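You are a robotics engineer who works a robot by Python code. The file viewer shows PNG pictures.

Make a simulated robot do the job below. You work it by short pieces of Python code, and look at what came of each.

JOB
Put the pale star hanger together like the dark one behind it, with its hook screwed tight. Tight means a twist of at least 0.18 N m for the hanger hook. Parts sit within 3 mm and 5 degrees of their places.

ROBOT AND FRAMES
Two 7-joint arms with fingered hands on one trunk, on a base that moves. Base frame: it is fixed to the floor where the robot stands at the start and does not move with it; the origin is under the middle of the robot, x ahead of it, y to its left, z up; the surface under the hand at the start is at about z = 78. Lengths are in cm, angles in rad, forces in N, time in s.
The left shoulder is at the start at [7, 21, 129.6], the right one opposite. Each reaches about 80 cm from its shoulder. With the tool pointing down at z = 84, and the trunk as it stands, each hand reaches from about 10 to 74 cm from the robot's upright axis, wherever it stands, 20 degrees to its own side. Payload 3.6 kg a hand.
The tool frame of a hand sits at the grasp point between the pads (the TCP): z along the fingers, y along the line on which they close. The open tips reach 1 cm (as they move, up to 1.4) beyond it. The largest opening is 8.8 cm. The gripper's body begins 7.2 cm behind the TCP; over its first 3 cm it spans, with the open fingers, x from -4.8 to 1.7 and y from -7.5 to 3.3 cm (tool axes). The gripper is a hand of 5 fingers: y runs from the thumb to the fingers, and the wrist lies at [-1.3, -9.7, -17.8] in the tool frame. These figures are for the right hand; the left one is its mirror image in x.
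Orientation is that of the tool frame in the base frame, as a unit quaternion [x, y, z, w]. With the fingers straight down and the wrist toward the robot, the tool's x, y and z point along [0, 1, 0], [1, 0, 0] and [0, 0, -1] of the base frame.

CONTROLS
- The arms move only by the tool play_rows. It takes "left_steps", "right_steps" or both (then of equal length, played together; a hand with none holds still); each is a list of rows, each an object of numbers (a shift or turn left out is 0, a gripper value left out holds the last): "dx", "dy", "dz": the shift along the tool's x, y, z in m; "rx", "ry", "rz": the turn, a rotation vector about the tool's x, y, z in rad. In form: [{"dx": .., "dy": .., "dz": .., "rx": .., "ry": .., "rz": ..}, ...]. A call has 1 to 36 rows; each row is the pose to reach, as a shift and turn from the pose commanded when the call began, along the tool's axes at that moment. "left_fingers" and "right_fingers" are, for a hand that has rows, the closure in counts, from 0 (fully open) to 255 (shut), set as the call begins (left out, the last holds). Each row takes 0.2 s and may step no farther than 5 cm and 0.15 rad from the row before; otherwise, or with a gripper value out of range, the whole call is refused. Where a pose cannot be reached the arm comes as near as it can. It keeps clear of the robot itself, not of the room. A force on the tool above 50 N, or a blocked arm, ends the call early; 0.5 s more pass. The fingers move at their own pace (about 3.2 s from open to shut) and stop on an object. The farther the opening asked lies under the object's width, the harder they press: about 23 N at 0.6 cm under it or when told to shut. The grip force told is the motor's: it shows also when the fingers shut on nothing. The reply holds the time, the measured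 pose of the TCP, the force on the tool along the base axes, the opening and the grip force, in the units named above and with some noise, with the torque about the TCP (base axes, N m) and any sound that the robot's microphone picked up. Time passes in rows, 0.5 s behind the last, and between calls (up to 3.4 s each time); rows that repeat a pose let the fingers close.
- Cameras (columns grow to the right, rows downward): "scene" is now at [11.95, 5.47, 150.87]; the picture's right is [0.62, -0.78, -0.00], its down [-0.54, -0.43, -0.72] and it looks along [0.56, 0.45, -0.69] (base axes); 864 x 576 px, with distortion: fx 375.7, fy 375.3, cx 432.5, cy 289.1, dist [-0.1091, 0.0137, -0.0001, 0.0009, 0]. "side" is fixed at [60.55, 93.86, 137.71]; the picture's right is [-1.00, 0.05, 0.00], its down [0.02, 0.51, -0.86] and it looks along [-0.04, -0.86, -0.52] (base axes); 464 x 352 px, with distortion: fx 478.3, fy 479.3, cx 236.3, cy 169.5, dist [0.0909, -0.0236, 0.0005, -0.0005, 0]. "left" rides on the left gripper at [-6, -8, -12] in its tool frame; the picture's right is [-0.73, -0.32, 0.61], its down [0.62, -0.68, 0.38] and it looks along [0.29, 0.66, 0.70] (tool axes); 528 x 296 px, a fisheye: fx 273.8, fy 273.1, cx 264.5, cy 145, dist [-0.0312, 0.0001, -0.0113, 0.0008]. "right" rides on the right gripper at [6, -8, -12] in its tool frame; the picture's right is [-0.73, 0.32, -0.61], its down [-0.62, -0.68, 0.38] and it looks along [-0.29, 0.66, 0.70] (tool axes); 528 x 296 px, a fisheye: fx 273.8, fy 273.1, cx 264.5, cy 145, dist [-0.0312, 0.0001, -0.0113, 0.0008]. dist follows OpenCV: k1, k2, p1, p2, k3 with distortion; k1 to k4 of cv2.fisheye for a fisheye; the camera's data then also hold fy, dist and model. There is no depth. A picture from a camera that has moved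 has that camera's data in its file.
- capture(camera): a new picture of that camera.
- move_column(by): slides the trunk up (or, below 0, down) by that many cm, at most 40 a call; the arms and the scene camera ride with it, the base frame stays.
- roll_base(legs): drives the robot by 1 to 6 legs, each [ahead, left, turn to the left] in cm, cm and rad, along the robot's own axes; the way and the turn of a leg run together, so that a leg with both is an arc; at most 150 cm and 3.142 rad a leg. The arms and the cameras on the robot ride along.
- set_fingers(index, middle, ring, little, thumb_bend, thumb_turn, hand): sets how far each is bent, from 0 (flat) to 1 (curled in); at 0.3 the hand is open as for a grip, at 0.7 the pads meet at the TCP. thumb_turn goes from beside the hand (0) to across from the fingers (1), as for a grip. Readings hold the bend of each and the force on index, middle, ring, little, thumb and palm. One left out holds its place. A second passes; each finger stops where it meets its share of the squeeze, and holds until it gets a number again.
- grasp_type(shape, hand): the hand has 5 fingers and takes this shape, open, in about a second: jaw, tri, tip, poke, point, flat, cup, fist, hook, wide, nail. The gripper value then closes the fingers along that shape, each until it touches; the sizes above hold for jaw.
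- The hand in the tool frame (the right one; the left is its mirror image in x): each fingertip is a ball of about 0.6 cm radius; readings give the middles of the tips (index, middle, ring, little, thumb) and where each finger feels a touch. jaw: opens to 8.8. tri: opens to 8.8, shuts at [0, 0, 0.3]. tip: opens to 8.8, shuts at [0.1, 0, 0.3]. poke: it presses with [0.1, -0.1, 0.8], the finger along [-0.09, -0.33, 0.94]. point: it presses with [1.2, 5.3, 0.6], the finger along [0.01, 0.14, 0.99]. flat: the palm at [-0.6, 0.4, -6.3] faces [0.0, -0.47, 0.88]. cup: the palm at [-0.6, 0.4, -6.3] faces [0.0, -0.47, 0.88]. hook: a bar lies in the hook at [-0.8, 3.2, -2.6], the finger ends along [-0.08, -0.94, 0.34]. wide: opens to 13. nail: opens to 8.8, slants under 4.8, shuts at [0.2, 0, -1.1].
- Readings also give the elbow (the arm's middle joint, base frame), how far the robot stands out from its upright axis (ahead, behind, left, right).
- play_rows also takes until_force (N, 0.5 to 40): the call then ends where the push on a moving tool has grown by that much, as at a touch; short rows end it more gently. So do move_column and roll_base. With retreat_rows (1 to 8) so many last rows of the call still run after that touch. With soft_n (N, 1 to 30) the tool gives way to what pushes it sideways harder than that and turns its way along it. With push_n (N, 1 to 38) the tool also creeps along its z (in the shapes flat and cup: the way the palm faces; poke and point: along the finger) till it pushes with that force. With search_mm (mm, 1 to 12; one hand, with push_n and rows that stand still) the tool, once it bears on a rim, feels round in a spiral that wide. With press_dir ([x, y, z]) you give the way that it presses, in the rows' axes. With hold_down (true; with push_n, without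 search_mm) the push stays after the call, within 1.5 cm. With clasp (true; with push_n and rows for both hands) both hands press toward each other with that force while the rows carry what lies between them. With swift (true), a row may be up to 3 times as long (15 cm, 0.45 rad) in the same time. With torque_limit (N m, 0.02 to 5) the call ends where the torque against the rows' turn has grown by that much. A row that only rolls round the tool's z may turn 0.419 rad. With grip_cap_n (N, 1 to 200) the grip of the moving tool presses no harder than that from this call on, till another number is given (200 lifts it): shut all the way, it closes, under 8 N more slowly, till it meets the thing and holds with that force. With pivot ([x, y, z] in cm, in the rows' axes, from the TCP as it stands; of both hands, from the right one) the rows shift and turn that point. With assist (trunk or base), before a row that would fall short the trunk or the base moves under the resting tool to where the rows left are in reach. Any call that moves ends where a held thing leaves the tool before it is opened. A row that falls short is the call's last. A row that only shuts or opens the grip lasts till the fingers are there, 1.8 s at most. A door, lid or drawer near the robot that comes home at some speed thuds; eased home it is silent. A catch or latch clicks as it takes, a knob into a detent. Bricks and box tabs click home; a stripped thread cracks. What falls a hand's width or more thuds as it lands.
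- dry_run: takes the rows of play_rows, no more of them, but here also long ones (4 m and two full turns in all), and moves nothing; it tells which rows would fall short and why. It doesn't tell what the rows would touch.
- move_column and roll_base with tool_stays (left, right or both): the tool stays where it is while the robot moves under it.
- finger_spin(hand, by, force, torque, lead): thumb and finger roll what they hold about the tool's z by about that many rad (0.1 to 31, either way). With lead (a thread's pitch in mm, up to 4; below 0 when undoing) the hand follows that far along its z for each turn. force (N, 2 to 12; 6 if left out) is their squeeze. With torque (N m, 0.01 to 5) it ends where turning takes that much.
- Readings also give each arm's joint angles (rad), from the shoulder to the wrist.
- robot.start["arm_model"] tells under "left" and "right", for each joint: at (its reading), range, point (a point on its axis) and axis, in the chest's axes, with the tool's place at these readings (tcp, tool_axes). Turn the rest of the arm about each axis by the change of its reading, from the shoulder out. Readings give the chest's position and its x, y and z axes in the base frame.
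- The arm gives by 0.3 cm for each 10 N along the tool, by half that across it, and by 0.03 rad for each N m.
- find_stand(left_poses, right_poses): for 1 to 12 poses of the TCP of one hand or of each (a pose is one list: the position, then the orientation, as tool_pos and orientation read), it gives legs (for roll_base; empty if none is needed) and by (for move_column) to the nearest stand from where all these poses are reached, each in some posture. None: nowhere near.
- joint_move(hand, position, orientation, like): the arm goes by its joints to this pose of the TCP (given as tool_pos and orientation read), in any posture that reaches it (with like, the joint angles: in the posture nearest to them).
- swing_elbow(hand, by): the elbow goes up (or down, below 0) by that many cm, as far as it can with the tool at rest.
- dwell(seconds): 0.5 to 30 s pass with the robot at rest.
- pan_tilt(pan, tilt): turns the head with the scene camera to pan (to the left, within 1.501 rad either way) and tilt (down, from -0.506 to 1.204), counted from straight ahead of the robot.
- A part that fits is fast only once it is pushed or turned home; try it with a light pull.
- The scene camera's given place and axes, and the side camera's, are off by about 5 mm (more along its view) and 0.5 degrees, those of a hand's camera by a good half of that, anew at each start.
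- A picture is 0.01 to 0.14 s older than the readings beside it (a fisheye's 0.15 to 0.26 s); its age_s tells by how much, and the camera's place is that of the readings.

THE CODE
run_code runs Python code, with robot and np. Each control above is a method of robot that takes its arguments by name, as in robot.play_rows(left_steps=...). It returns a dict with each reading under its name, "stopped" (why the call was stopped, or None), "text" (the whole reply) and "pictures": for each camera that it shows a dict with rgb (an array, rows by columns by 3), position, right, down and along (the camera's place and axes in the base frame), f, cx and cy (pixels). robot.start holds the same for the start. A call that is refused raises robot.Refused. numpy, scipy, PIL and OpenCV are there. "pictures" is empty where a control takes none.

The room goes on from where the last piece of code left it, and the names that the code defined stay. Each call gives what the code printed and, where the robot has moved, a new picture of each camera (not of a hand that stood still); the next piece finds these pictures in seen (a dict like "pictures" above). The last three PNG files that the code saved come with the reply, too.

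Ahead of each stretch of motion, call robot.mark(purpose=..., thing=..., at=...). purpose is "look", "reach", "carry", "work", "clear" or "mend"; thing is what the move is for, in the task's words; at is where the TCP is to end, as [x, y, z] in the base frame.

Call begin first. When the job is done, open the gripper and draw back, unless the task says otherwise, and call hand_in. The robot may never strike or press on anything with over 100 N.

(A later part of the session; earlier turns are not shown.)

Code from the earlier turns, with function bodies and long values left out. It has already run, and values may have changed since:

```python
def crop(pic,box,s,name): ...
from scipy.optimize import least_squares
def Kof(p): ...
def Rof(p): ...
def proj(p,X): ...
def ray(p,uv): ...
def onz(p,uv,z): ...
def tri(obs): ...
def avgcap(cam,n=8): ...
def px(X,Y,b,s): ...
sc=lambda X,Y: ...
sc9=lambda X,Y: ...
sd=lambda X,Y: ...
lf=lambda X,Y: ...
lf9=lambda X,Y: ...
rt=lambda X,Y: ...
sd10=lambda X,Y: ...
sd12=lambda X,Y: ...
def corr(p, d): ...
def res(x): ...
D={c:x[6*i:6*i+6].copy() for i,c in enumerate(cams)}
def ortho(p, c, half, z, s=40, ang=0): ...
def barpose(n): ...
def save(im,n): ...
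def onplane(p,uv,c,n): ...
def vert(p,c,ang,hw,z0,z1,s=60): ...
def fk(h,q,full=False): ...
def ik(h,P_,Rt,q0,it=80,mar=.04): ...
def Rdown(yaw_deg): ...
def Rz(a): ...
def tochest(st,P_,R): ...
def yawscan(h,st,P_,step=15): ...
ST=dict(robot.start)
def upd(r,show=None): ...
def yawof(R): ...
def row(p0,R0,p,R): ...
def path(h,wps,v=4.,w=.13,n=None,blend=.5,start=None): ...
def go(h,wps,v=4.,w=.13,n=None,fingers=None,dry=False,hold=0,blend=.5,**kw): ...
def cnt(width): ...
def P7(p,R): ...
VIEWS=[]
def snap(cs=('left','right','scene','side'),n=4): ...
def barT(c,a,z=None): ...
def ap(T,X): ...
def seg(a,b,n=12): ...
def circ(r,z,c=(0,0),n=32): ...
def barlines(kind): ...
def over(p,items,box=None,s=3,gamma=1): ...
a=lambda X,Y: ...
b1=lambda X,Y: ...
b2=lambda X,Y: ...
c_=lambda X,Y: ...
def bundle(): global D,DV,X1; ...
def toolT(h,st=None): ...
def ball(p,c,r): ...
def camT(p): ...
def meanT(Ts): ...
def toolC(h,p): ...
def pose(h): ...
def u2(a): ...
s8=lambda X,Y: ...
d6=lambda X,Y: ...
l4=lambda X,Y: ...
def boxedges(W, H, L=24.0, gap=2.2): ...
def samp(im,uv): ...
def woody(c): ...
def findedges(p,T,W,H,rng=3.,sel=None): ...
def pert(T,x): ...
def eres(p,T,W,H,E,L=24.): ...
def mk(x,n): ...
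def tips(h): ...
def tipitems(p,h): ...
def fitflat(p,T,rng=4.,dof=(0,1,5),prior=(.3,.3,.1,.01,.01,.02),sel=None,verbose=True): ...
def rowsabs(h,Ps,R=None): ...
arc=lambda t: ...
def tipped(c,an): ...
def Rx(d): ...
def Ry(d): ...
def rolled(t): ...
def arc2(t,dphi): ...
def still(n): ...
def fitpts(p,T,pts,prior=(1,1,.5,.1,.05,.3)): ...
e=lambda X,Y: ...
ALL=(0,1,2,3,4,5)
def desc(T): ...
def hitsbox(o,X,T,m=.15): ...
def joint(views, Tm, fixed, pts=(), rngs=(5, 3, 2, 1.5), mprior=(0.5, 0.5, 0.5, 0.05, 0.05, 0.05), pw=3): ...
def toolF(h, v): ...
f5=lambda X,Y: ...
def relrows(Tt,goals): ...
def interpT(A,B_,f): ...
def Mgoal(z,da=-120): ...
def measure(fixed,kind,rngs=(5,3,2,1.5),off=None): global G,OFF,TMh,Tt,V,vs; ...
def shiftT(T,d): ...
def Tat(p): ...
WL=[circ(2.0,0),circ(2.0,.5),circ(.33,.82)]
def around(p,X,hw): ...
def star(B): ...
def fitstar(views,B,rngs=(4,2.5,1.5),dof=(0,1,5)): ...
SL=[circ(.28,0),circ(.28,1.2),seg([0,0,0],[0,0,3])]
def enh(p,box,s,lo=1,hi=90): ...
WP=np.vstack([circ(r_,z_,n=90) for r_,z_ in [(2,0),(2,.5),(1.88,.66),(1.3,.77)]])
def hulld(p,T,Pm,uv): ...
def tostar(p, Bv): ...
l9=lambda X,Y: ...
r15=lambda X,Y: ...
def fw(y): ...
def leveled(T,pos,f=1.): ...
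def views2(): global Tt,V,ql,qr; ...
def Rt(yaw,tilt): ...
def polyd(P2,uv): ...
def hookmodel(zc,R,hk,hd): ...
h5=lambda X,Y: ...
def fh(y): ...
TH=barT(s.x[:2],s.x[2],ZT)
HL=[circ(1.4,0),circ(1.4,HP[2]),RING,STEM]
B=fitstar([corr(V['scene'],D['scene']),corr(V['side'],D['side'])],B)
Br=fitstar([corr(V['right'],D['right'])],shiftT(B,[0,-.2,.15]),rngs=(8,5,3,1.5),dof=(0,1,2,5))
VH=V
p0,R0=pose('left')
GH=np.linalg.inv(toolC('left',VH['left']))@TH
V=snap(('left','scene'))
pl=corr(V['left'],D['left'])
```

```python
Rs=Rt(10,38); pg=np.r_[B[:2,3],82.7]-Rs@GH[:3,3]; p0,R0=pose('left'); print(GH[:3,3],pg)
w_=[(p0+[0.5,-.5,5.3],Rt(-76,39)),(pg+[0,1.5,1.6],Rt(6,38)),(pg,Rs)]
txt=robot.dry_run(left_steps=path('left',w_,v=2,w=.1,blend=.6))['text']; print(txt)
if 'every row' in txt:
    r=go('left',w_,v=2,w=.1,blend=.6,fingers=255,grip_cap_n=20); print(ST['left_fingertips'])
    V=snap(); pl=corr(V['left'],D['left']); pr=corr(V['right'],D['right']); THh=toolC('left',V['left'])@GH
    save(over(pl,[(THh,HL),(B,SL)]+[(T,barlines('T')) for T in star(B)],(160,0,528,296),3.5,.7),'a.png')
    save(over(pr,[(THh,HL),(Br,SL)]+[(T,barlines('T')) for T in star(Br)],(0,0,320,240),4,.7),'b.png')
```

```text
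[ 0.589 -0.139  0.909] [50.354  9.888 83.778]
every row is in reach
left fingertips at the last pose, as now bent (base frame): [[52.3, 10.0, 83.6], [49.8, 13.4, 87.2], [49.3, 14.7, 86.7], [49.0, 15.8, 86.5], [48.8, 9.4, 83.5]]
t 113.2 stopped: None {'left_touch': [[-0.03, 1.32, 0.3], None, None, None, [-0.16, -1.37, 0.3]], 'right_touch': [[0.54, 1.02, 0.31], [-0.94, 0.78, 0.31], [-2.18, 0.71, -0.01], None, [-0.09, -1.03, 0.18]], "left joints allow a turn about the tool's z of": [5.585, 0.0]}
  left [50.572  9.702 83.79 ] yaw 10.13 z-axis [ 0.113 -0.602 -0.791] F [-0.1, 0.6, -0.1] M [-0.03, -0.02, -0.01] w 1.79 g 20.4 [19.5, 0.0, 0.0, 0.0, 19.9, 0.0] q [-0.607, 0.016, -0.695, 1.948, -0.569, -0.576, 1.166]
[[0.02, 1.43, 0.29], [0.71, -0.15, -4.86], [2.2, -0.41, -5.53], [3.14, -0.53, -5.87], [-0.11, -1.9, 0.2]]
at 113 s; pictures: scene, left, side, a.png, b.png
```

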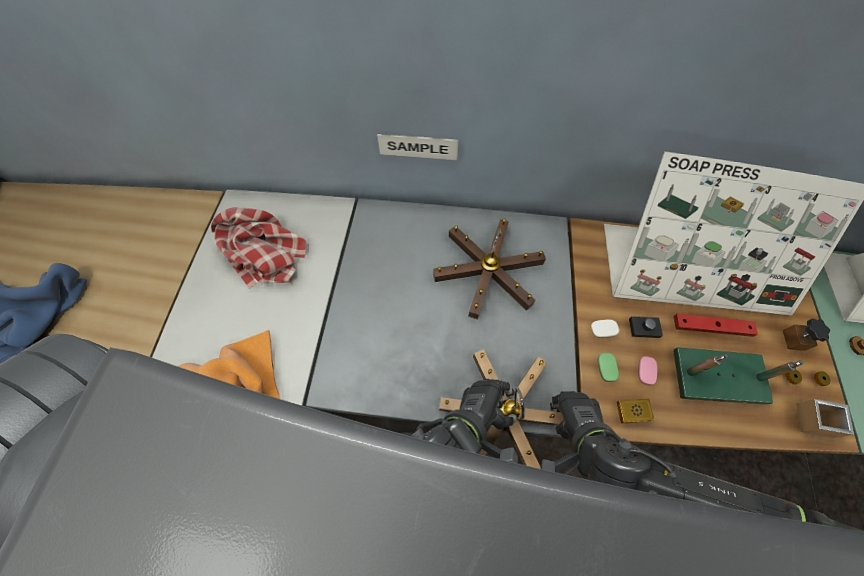

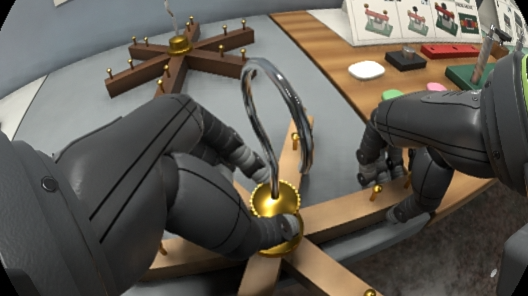

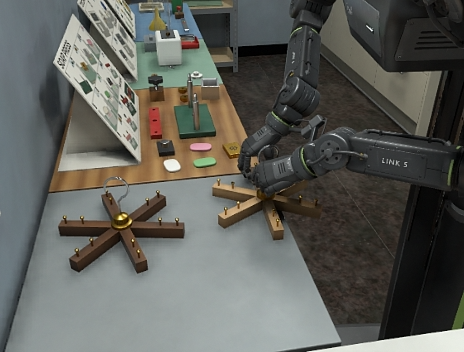

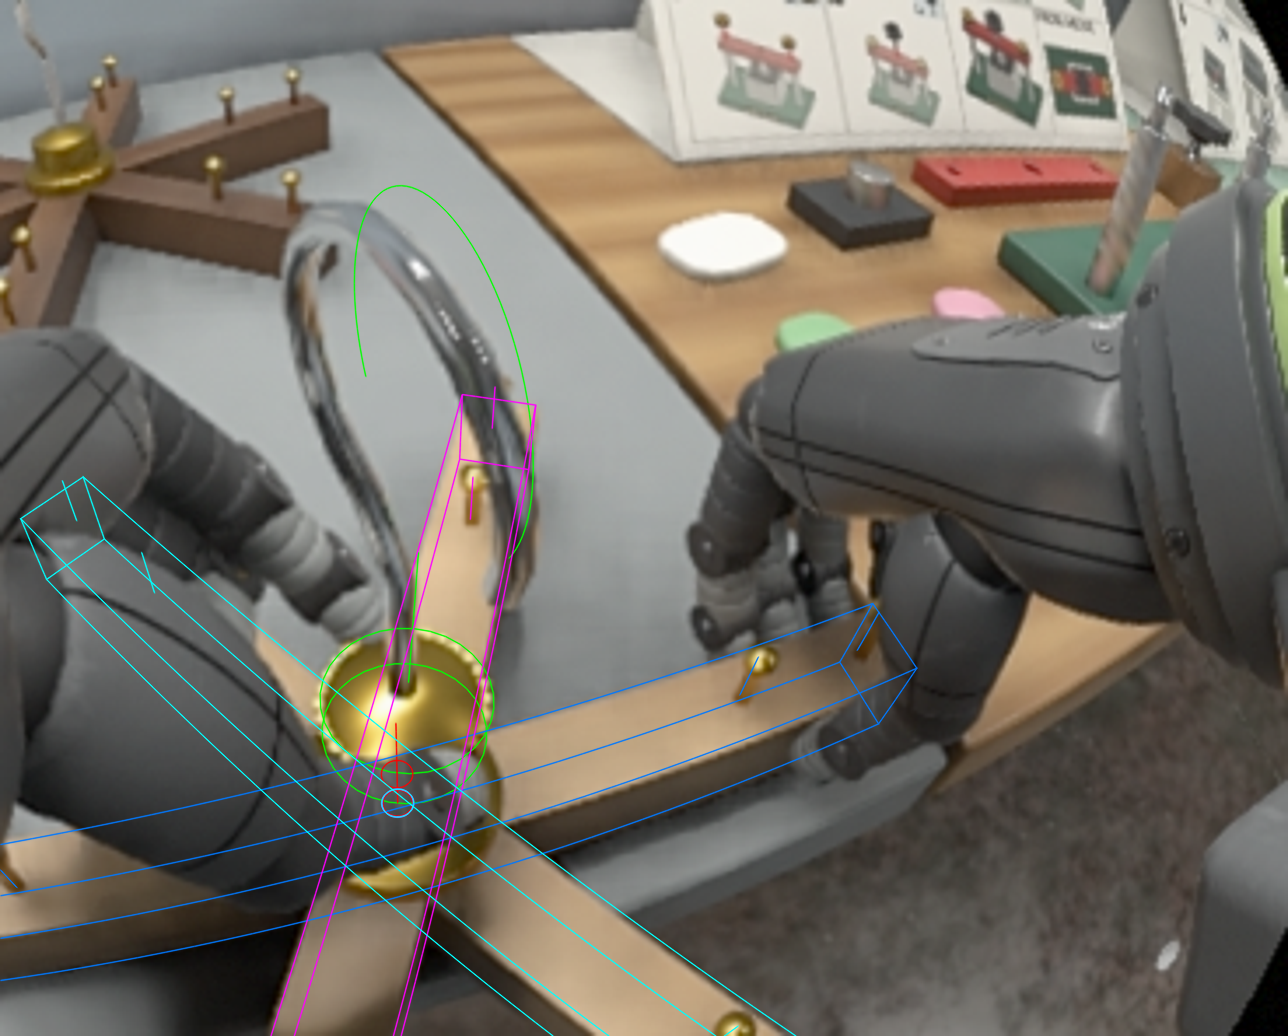

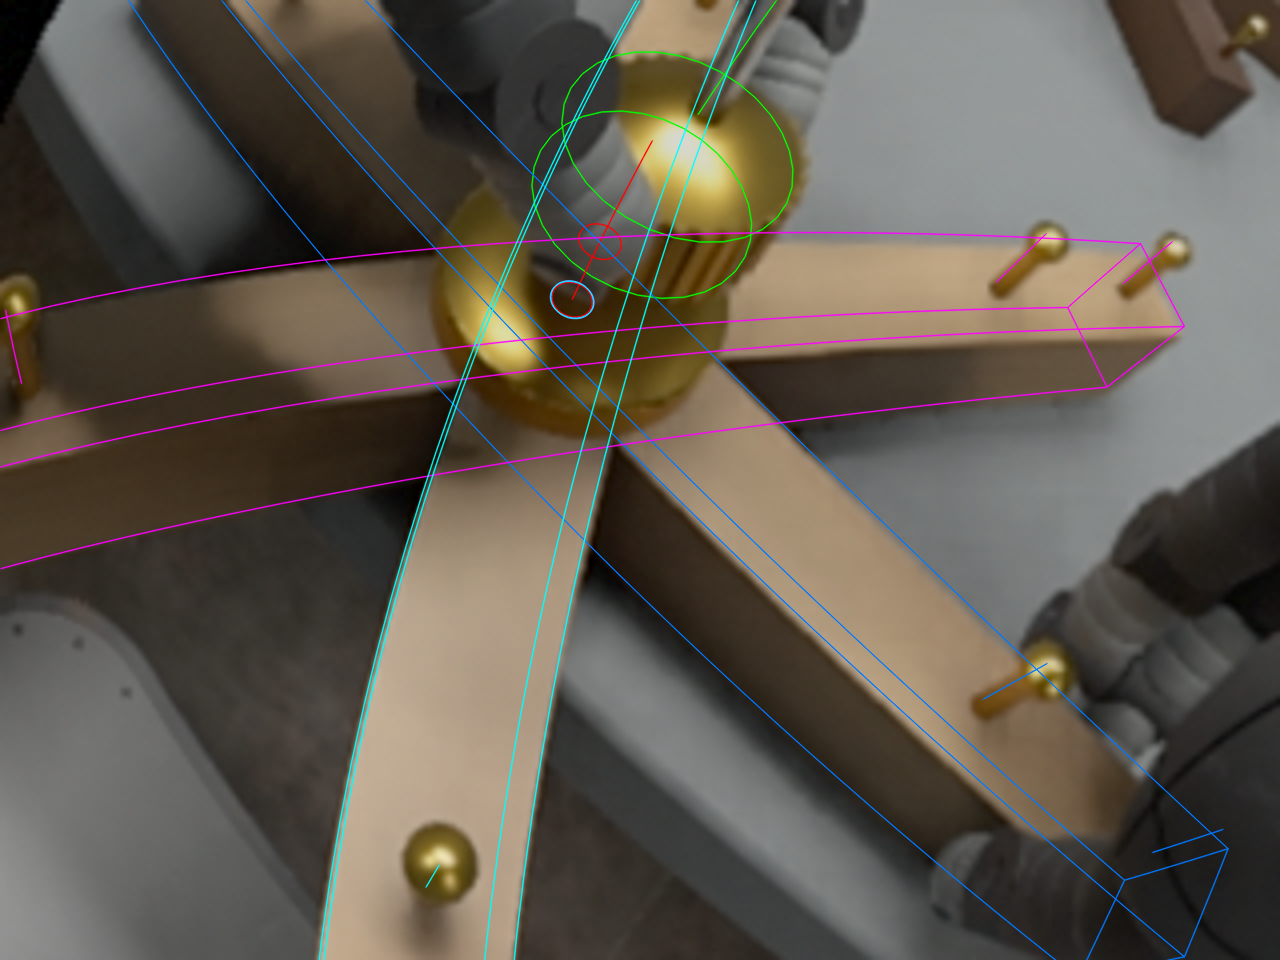

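```python
r4=lambda X,Y:px(X,Y,(0,0),4)
def sp(j,s,z=1.48): return ap(np.linalg.inv(B)@star(B)[j],np.array([s,0,z]))[0]
Br=fitpts(pr,Br,[(sp(1,7.52),r4(1048,241)),(sp(1,10.83),r4(1173,250)),(sp(1,-7.52),r4(15,304)),(sp(0,-7.52),r4(1049,669)),(sp(2,-7.52),r4(440,863)),(sp(0,-7.52,0),r4(984,706)),(sp(1,7.52,0),r4(1000,289))])
Br=fitstar([pr],Br,rngs=(3,2,1.5),dof=ALL); Bl=fitstar([pl],fitstar([pl],B,dof=(0,1,2,5)),rngs=(2,1.5),dof=ALL)
ql=tostar(pl,Bl); qr=tostar(pr,Br); Tt=toolF('left',ql)
Vst=[v for v in VIEWS[:-1] if 'right' in v][-1]; q0=dict(qr); q0['rgb']=Vst['right']['rgb']
save(np.hstack([over(q0,[(B,WL),(B,SL)],(100,0,220,120),6,.7),over(qr,[(B,WL),(B,SL)],(100,0,220,120),6,.7)]),'a.png')
save(over(ql,[],(220,50,340,260),6,.7),'b.png')
```

```text
pts [ 0.093 -0.042 -0.146] [-0.124  0.264 -0.576] [ 0.5 -0.   0.6  0.  -0.5  0.2  0.1 -0.3  0.3 -0.3 -0.5 -0.2 -0.6  0.6]
star pos [50.283  9.689 80.502] yaw 96.78 up [-0.108 -0.021  0.994] 118 med 0.20
star pos [50.626  9.745 79.617] yaw 96.46 up [0. 0. 1.] 68 med 0.09
star pos [50.459  9.759 79.88 ] yaw 96.51 up [-0.06  -0.013  0.998] 71 med 0.15
at 113 s; pictures: a.png, b.png
```

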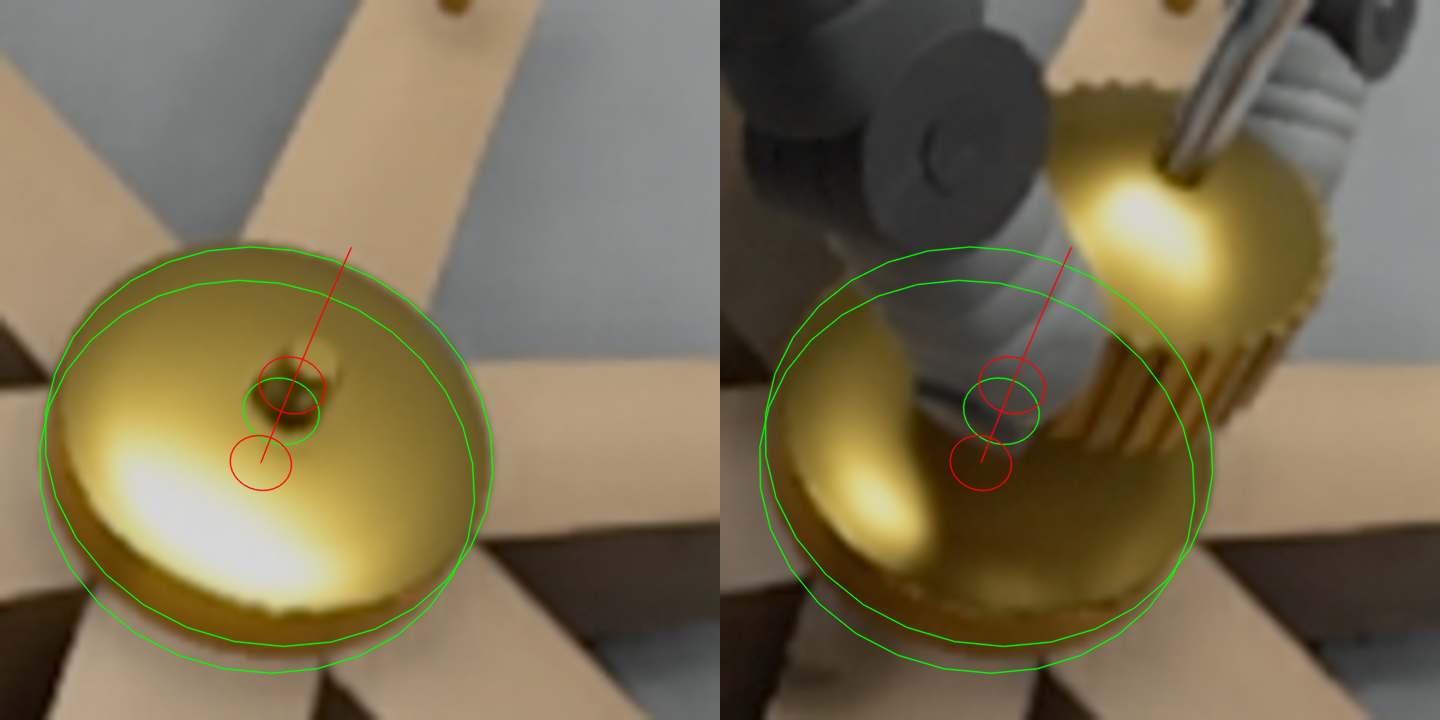

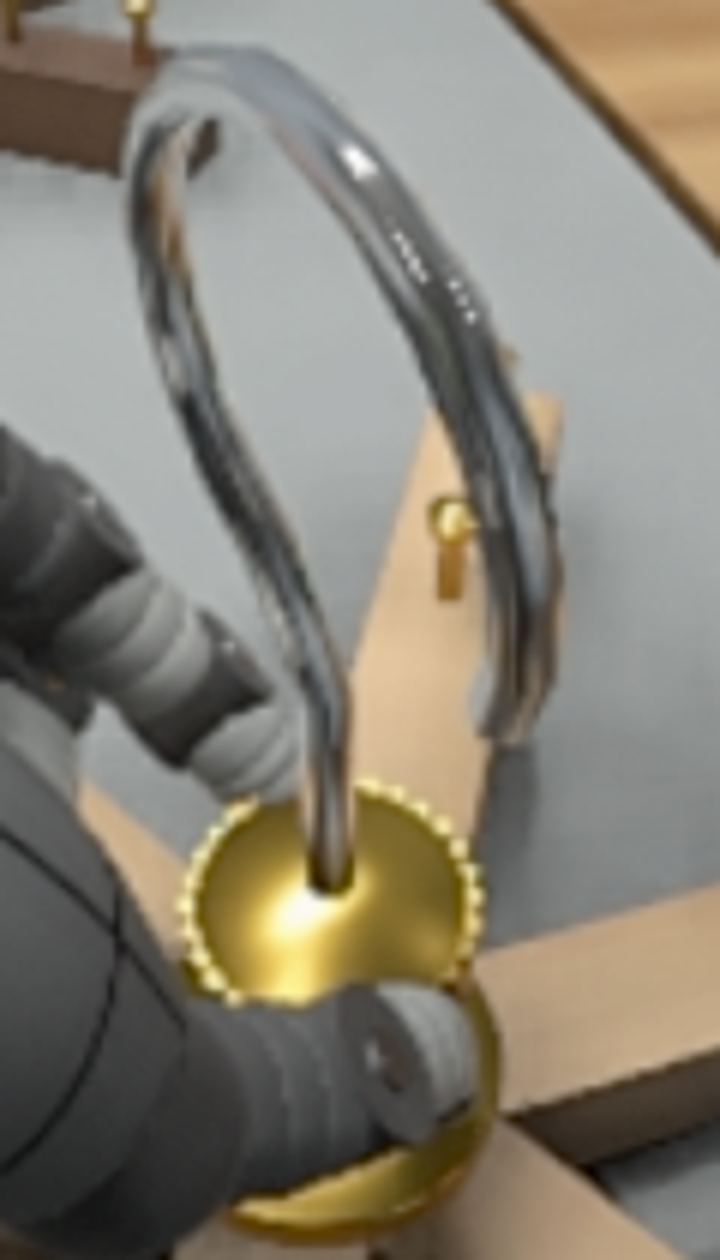

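```python
l6=lambda X,Y:px(X,Y,(220,50),6); r6=lambda X,Y:px(X-720,Y,(100,0),6); r6a=lambda X,Y:px(X,Y,(100,0),6)
A=lambda f,L:np.array([f(*v) for v in L])
RS=dict(pegs=[(1,7.52,1.48,r4(1048,241)),(1,10.83,1.48,r4(1173,250)),(1,-7.52,1.48,r4(15,304)),(0,-7.52,1.48,r4(1049,669)),(2,-7.52,1.48,r4(440,863)),(0,-7.52,0,r4(984,706)),(1,7.52,0,r4(1000,289)),(2,7.52,0,r6a(455,2))],
 wash=A(r6a,[(45,440),(65,350),(120,280),(200,242),(280,240),(370,275),(440,335),(485,410),(490,490),(455,575),(390,632),(290,658),(190,640),(110,590),(60,515)]),stud=r6a(311,363),hole=r6a(290,398))
LS=dict(pegs=[(0,-7.52,1.48,e(762,660)),(0,-7.52,0,e(745,697)),(1,7.52,1.48,e(473,479)),(1,7.52,0,e(472,519)),(2,-7.52,1.48,e(735,1029))],
 wash=A(l6,[(490,1010),(501,1070),(490,1140),(450,1198),(400,1228),(330,1243),(270,1235),(230,1214)]))
LH=dict(sil=A(l6,[(178,910),(195,845),(240,798),(385,782),(440,818),(478,870),(484,925),(470,968)]),rim=A(l6,[(195,975),(225,1003)]),foot=l6(330,876),stem=A(l6,[(328,820),(327,760)]),end=l6(503,718),
 ring=A(l6,[(520,640),(515,540),(490,440),(450,330),(400,235),(345,160),(285,100),(230,78),(180,100),(157,170),(162,260),(185,360)]))
RH=dict(sil=A(r6,[(1060,84),(1120,82),(1180,88),(1270,143),(1312,195),(1330,250),(1322,300),(1290,355),(1255,405),(1215,437),(1165,453),(1110,450),(1065,437)]),rim=A(r6,[(1130,344),(1190,351),(1260,340),(1300,313)]),foot=r6(1182,165),stem=A(r6,[(1215,105),(1260,25)]))
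def hookfit(vws,SS,HH,T0,dims=None):
    n=len(vws); d0=np.array([7.49,2.18,1.15,1.55,1.42,1.3]) if dims is None else dims
    pri=np.r_[[1,1,1,.2,.2,.3],[.02]*3,[.004]*2,[.04]*2,np.array([.1,.04,.1,.1,.03,.1])*(1 if dims is None else .02),np.tile([.15,.15,.15,.004,.004,.004],n)]
    def un(x): return pert(T0,x[:6]),pert(B,[0,0,0,x[9],x[10],0]),d0+x[13:19],[corr(v,x[19+6*i:25+6*i]) for i,v in enumerate(vws)]
    def f(x):
        T,Bt,d,vs=un(x); ring,stem,knob=hookmodel(*d[:4]); knob[:,:2]*=d[4]/1.4; out=[]
        for v,S,H in zip(vs,SS,HH):
            for j,s_,z,uv in S.get('pegs',[]): out.append(proj(v,ap(Bt,np.r_[s_*u2(np.radians((0,-120,-60)[j])+x[6+j]),z]))[0]-uv)
            Tw=shiftT(Bt,[x[11],x[12],0])
            if 'wash' in S: out.append(.7*hulld(v,Tw,WP,S['wash']))
            if 'stud' in S: out+=[2*(proj(v,ap(Bt,[0,0,d[5]]))[0]-S['stud']),proj(v,ap(Tw,[0,0,.8]))[0]-S['hole']]
            if 'sil' in H: out.append(hulld(v,T,knob,H['sil']))
            if 'rim' in H: out.append(polyd(proj(v,ap(T,circ(d[4],d[2],n=70))),H['rim']))
            if 'foot' in H: out.append(proj(v,ap(T,stem[0]))[0]-H['foot'])
            if 'stem' in H: out.append(polyd(proj(v,ap(T,stem)),H['stem']))
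            if 'ring' in H: out.append(.6*polyd(proj(v,ap(T,ring)),H['ring']))
            if 'end' in H: out.append(.4*(proj(v,ap(T,ring[0]))[0]-H['end']))
        return np.r_[np.concatenate(out)/.5,x/pri]
    s=least_squares(f,np.zeros(len(pri)),x_scale=pri); T,Bt,d,vs=un(s.x); cov=np.linalg.inv(s.jac.T@s.jac)
    print('hook',desc(T),'\nstud top',ap(Bt,[0,0,d[5]]),'dims',d,'rms %.2f'%np.sqrt(np.mean(s.fun**2)),'sd',np.sqrt(np.diag(cov))[:6],'bars',np.degrees(s.x[6:11]),s.x[11:13]); print(s.x[19:].reshape(-1,6))
    return T,Bt,d,vs
THh,Bt,HD,vs=hookfit([pl,pr],[LS,RS],[LH,RH],THh); ql,qr=vs; Tt=toolF('left',ql); GH=np.linalg.inv(Tt)@THh; print(GH[:3]); print(ap(np.linalg.inv(GH),np.array(ST['left_fingertips'])[[0,4]]))
RING,STEM,KNOB=hookmodel(*HD[:4]); HL=[circ(HD[4],0),circ(HD[4],HD[2]),RING,STEM,circ(.28,0)]; SL=[circ(.28,.8),circ(.28,HD[5]),seg([0,0,0],[0,0,3])]
save(np.hstack([over(ql,[(THh,HL),(Bt,SL),(Bt,WL)],(220,50,340,260),5,.7),over(qr,[(THh,HL),(Bt,SL),(Bt,WL)],(100,0,220,150),7,.7)]),'a.png')
```

```text
hook pos [50.583  9.585 82.434] yaw -158.77 up [-0.042  0.015  0.999] 
stud top [[50.236  9.767 81.685]] dims [7.485 2.24  1.169 1.623 1.433 1.295] rms 0.85 sd [0.034 0.02  0.041 0.004 0.009 0.009] bars [-0.448 -0.208 -0.366  0.119  0.127] [-0.001  0.018]
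[[-0.    -0.026  0.012 -0.001 -0.    -0.004]
 [-0.18   0.095 -0.032  0.001  0.002  0.001]]
[[-0.133 -0.793 -0.595  0.748]
 [-0.981  0.189 -0.033 -0.027]
 [ 0.139  0.58  -0.803  1.136]]
[[-1.45   0.362  1.065]
 [ 1.822 -0.216  1.324]]
at 113 s; pictures: a.png
```

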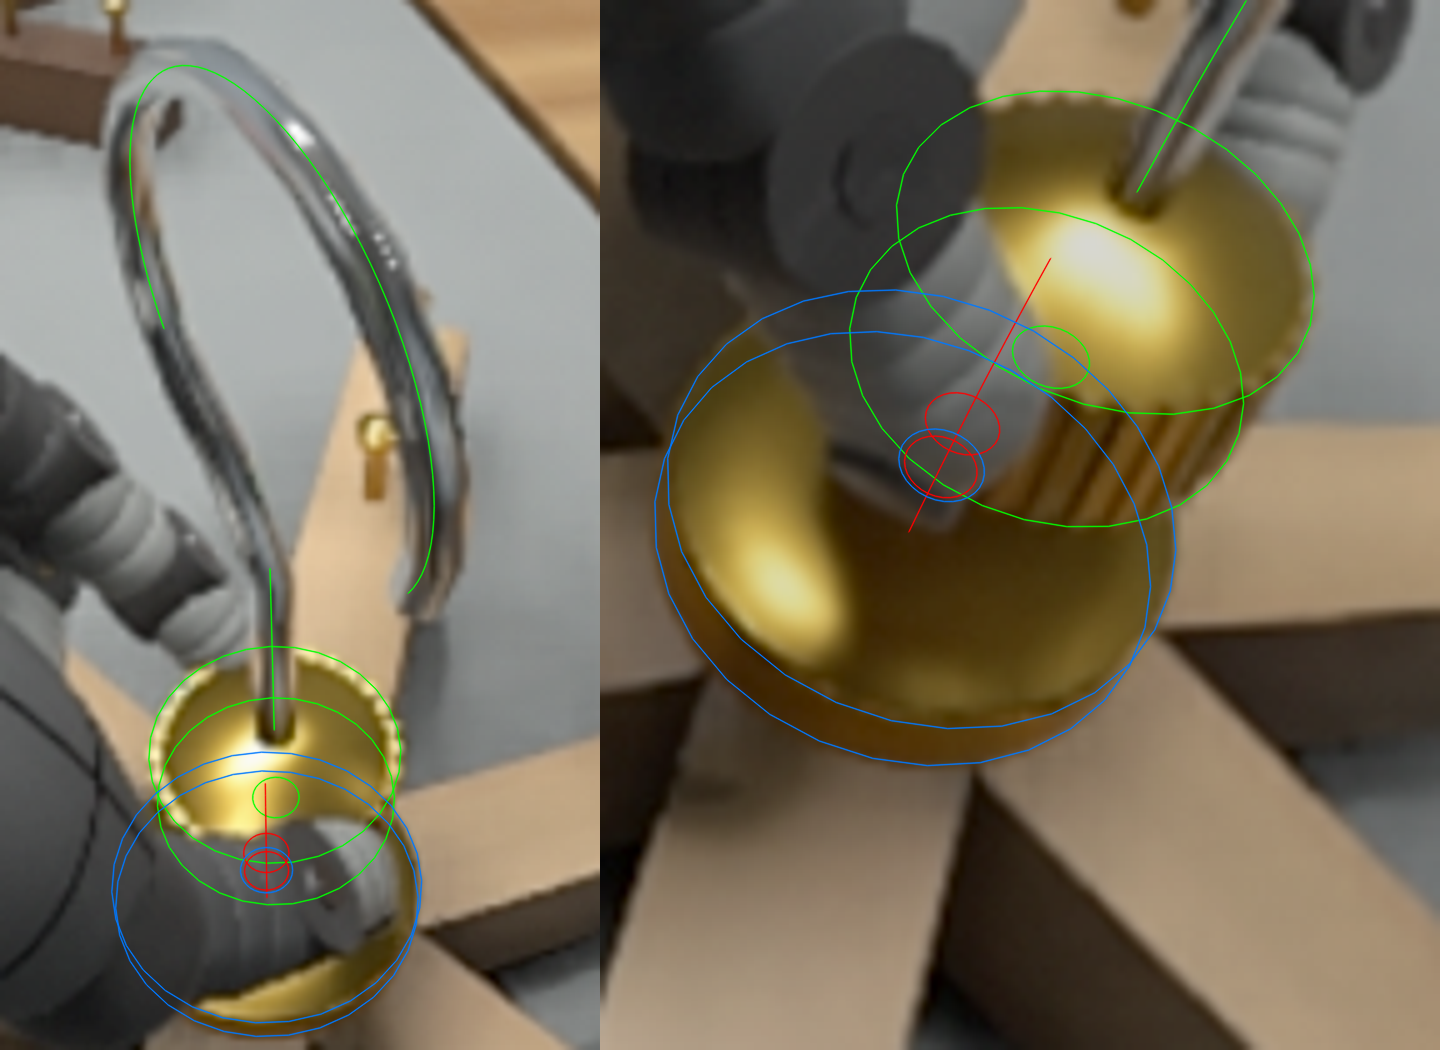

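```python
tp=ap(Tt,np.array(ST['left_fingertips'])[[0,4]])
save(over(qr,[(np.eye(4),[ball(qr,c,.58) for c in tp])],(100,0,220,120),6,.7),'c.png')
STUD=ap(Bt,[0,0,HD[5]])[0]
gl=leveled(THh,STUD+[0,0,.22])@np.linalg.inv(GH)
r=upd(robot.play_rows(left_steps=relrows(Tt,[interpT(Tt,gl,f) for f in (.35,.75,1)])),['left'])
V=snap(); pl=corr(V['left'],D['left']); pr=corr(V['right'],D['right'])
def samepose(q,p): o=dict(q); o['rgb']=p['rgb']; return o
Texp=gl@GH
save(np.hstack([over(samepose(ql,pl),[(THh,HL)],(220,50,340,260),5,.7),over(samepose(qr,pr),[(Texp,HL),(Bt,SL),(Bt,WL)],(100,0,220,150),7,.7)]),'a.png')
save(over(pr,[],(100,0,220,120),9,.7),'b.png')
```

```text
t 114.3 stopped: None {'left_touch': [[-0.03, 1.27, 0.35], None, None, None, [-0.09, -1.36, 0.28]], 'right_touch': [[0.53, 0.88, 0.32], [-0.98, 0.9, 0.37], [-2.27, 0.67, 0.09], None, [0.04, -1.1, 0.18]], "left joints allow a turn about the tool's z of": [5.76, 0.0]}
  left [50.235  9.848 83.377] yaw 10.11 z-axis [ 0.076 -0.596 -0.799] F [0.9, -0.6, -0.4] M [0.0, 0.01, 0.02] w 1.79 g 19.9 [19.7, 0.1, 0.1, 0.1, 19.9, 0.1] q [-0.593, 0.021, -0.698, 1.953, -0.527, -0.632, 1.15]
at 114 s; pictures: scene, left, side, c.png, a.png, b.png
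```

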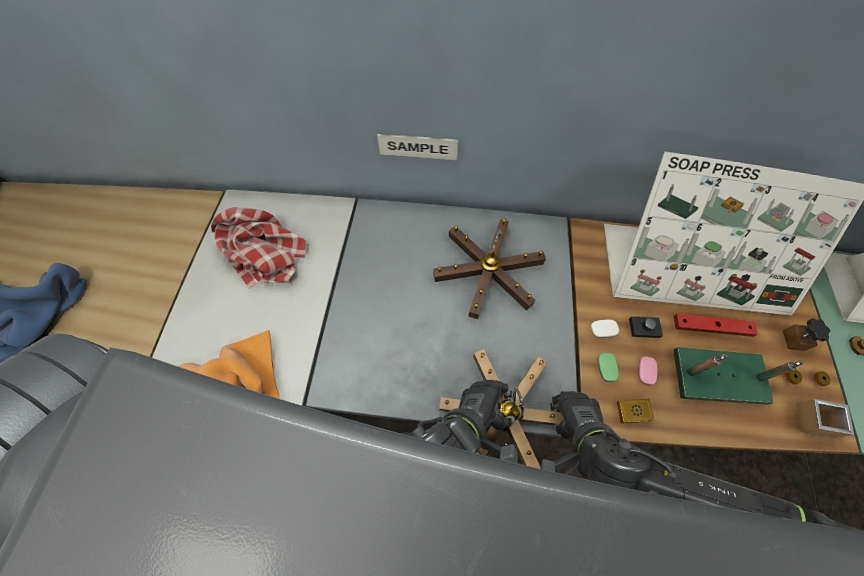

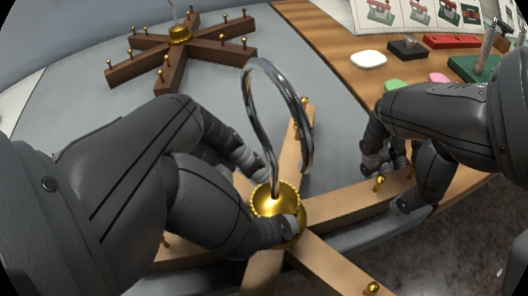

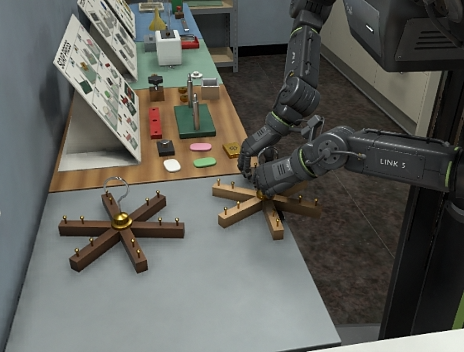

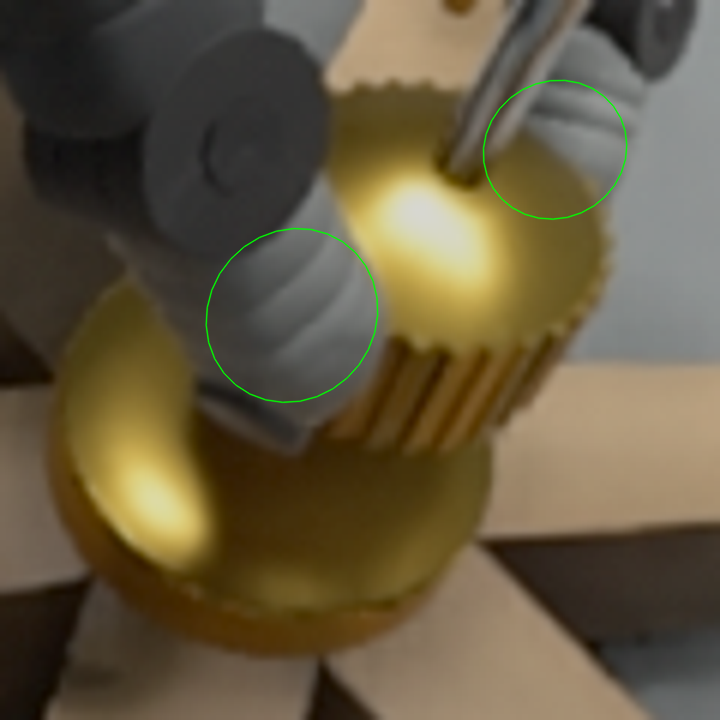

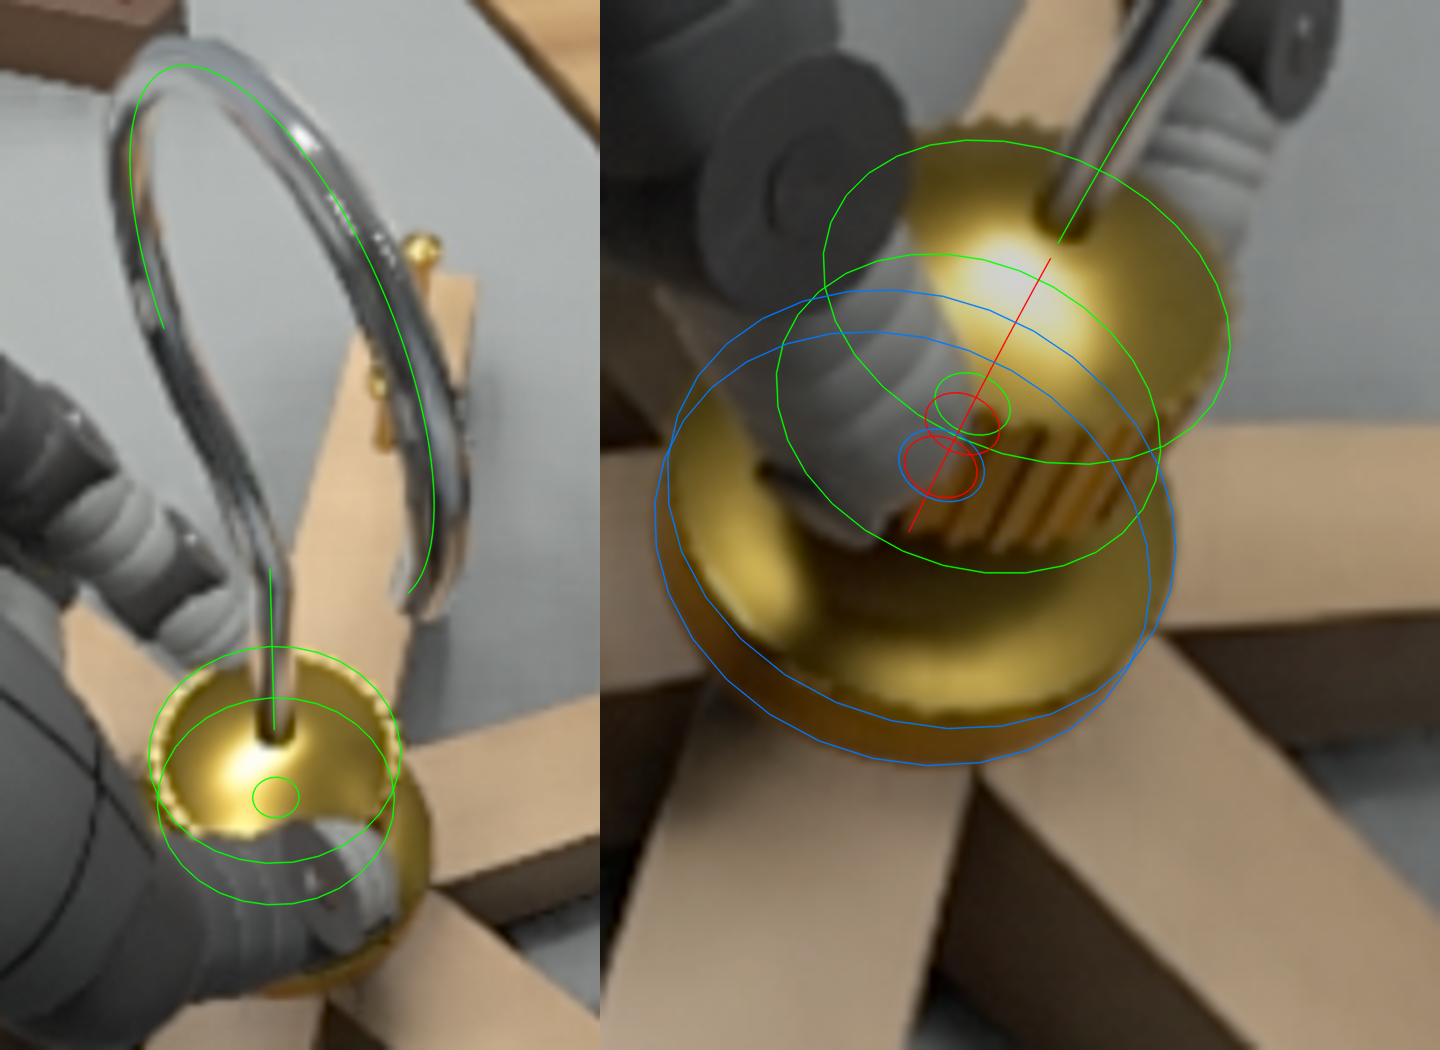

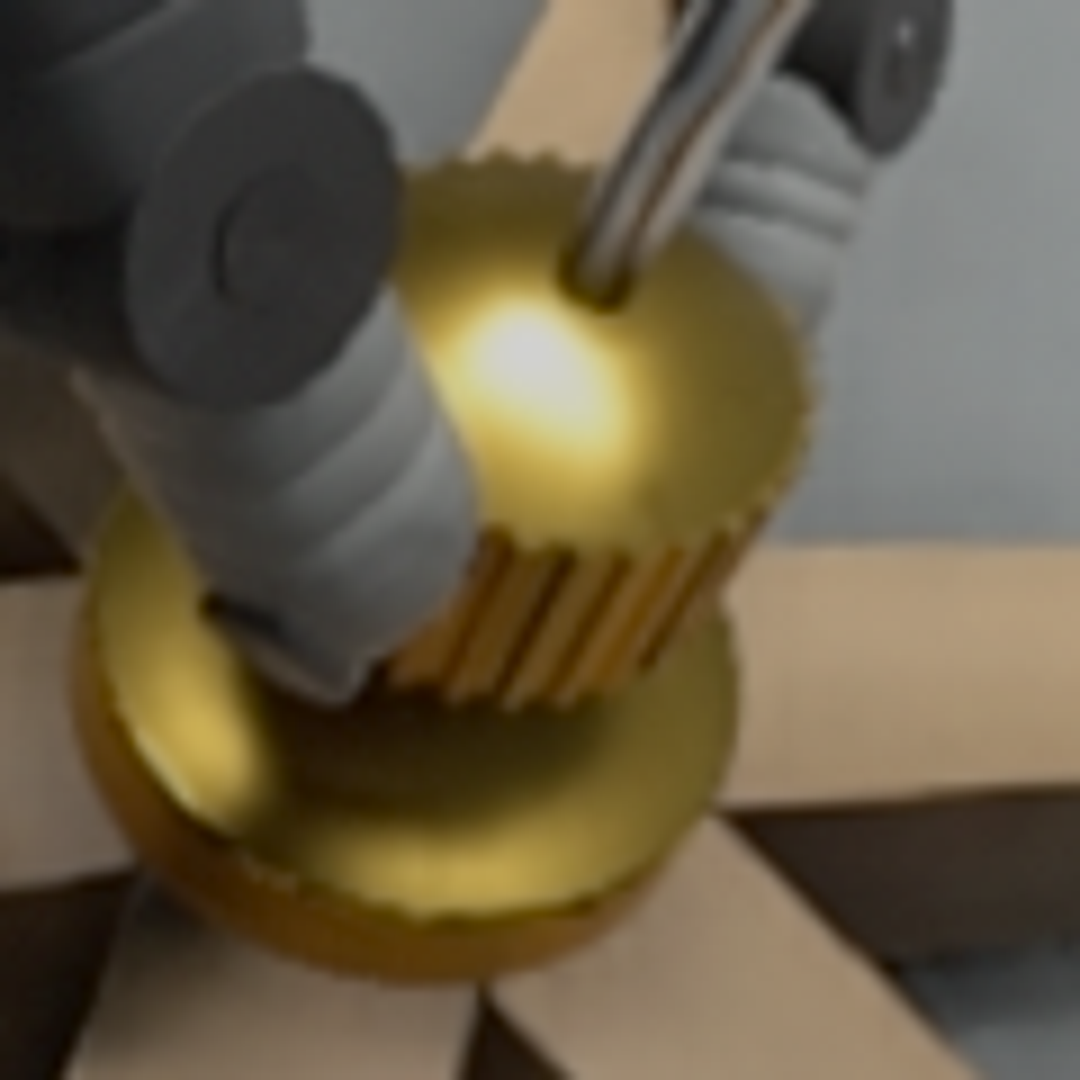

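```python
save(over(pl,[],(220,80,420,296),6,.7),'a.png')
```

```text
at 114 s; pictures: a.png
```

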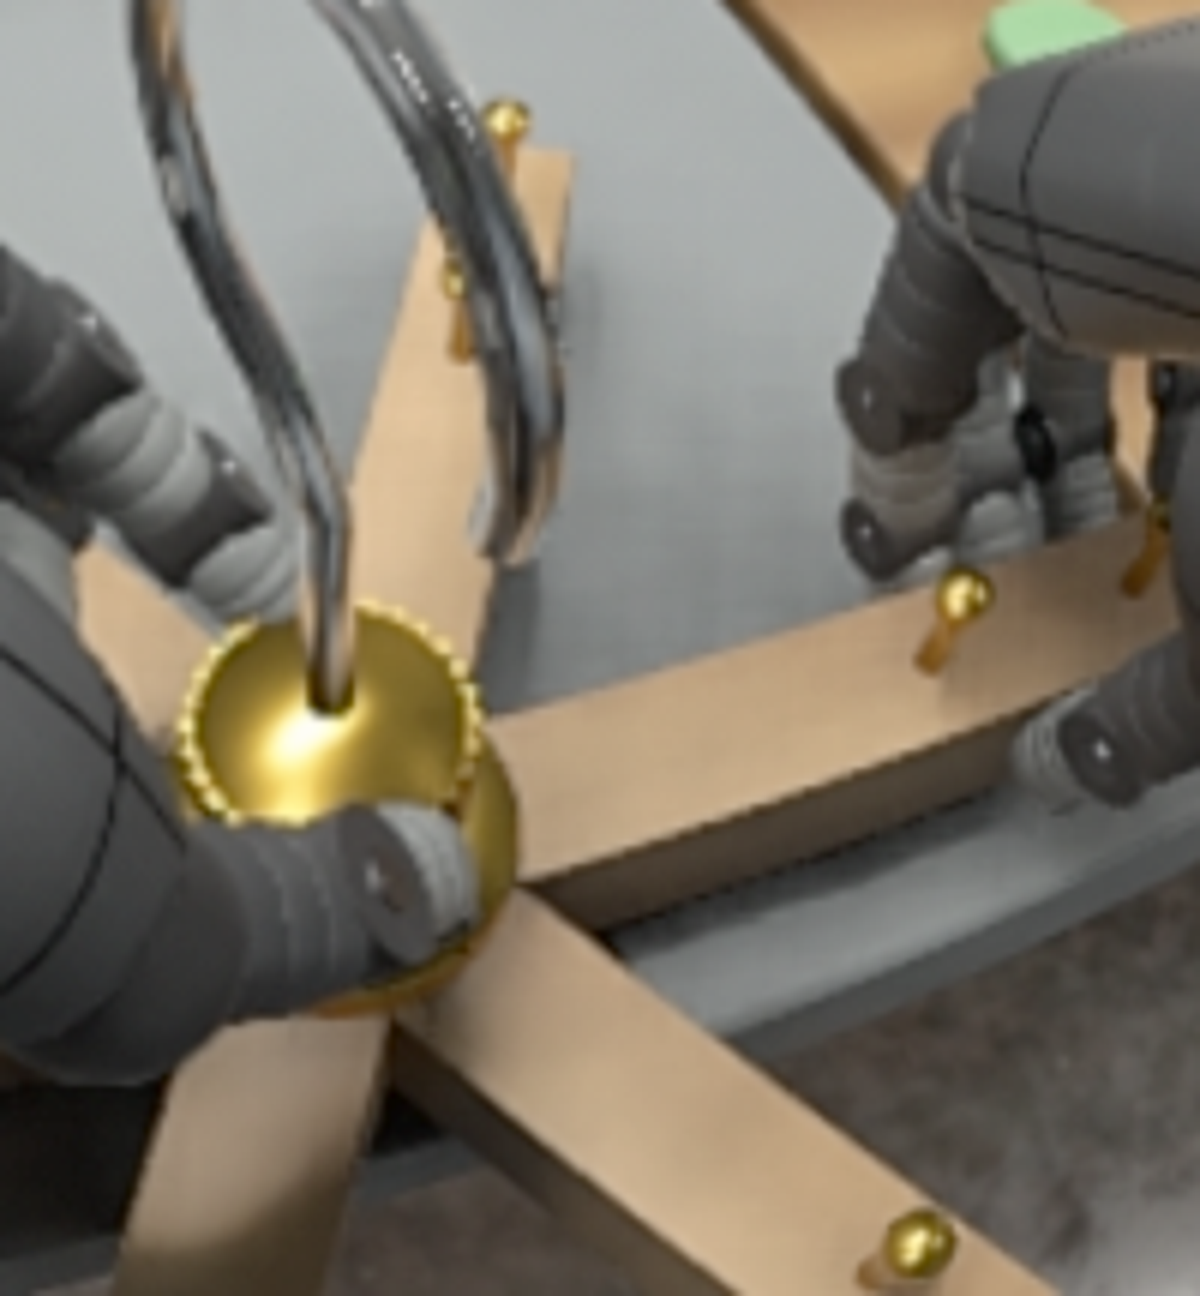

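```python
m6=lambda X,Y:px(X,Y,(220,80),6); r9=lambda X,Y:px(X,Y,(100,0),9)
LS=dict(pegs=[(0,-7.52,1.48,m6(965,594)),(0,-7.52,0,m6(928,663)),(0,-10.83,0,m6(1134,586)),(1,10.83,1.48,m6(507,119)),(1,7.52,0,m6(461,351)),(2,-7.52,1.48,m6(919,1243))],
 wash=A(m6,[(492,745),(512,790),(520,845),(507,905),(465,968),(420,1000),(365,1016),(320,1016),(170,770)]))
RH=dict(sil=A(r9,[(420,166),(480,152),(540,150),(590,160),(720,235),(780,300),(815,380),(808,460),(765,545),(715,620),(640,685),(560,708),(510,710),(450,703),(395,685)]),rim=A(r9,[(500,538),(570,553),(640,552),(720,528),(770,490)]),foot=r9(598,280),stem=A(r9,[(652,180),(735,30)]))
THh,Bt,_,vs=hookfit([pl,pr],[LS,RS],[LH,RH],Texp,HD); ql,qr=vs; Tt=toolF('left',ql); GH=np.linalg.inv(Tt)@THh; print(GH[:3]); STUD=ap(Bt,[0,0,HD[5]])[0]
save(np.hstack([over(ql,[(THh,HL),(Bt,SL),(Bt,WL)],(220,50,340,260),5,.7),over(qr,[(THh,HL),(Bt,SL),(Bt,WL)],(100,0,220,150),7,.7)]),'a.png')
```

```text
hook pos [50.23   9.828 82.097] yaw -159.09 up [-0.004  0.008  1.   ] 
stud top [[50.236  9.768 81.685]] dims [7.485 2.24  1.169 1.623 1.433 1.295] rms 0.84 sd [0.024 0.014 0.025 0.003 0.005 0.007] bars [-0.29  -0.229 -0.375  0.088  0.109] [-0.009  0.021]
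[[-0.071 -0.067  0.054 -0.    -0.001 -0.002]
 [-0.182  0.093 -0.04   0.     0.002  0.   ]]
[[-0.125 -0.795 -0.593  0.717]
 [-0.982  0.184 -0.04  -0.065]
 [ 0.141  0.578 -0.804  1.071]]
at 114 s; pictures: a.png
```

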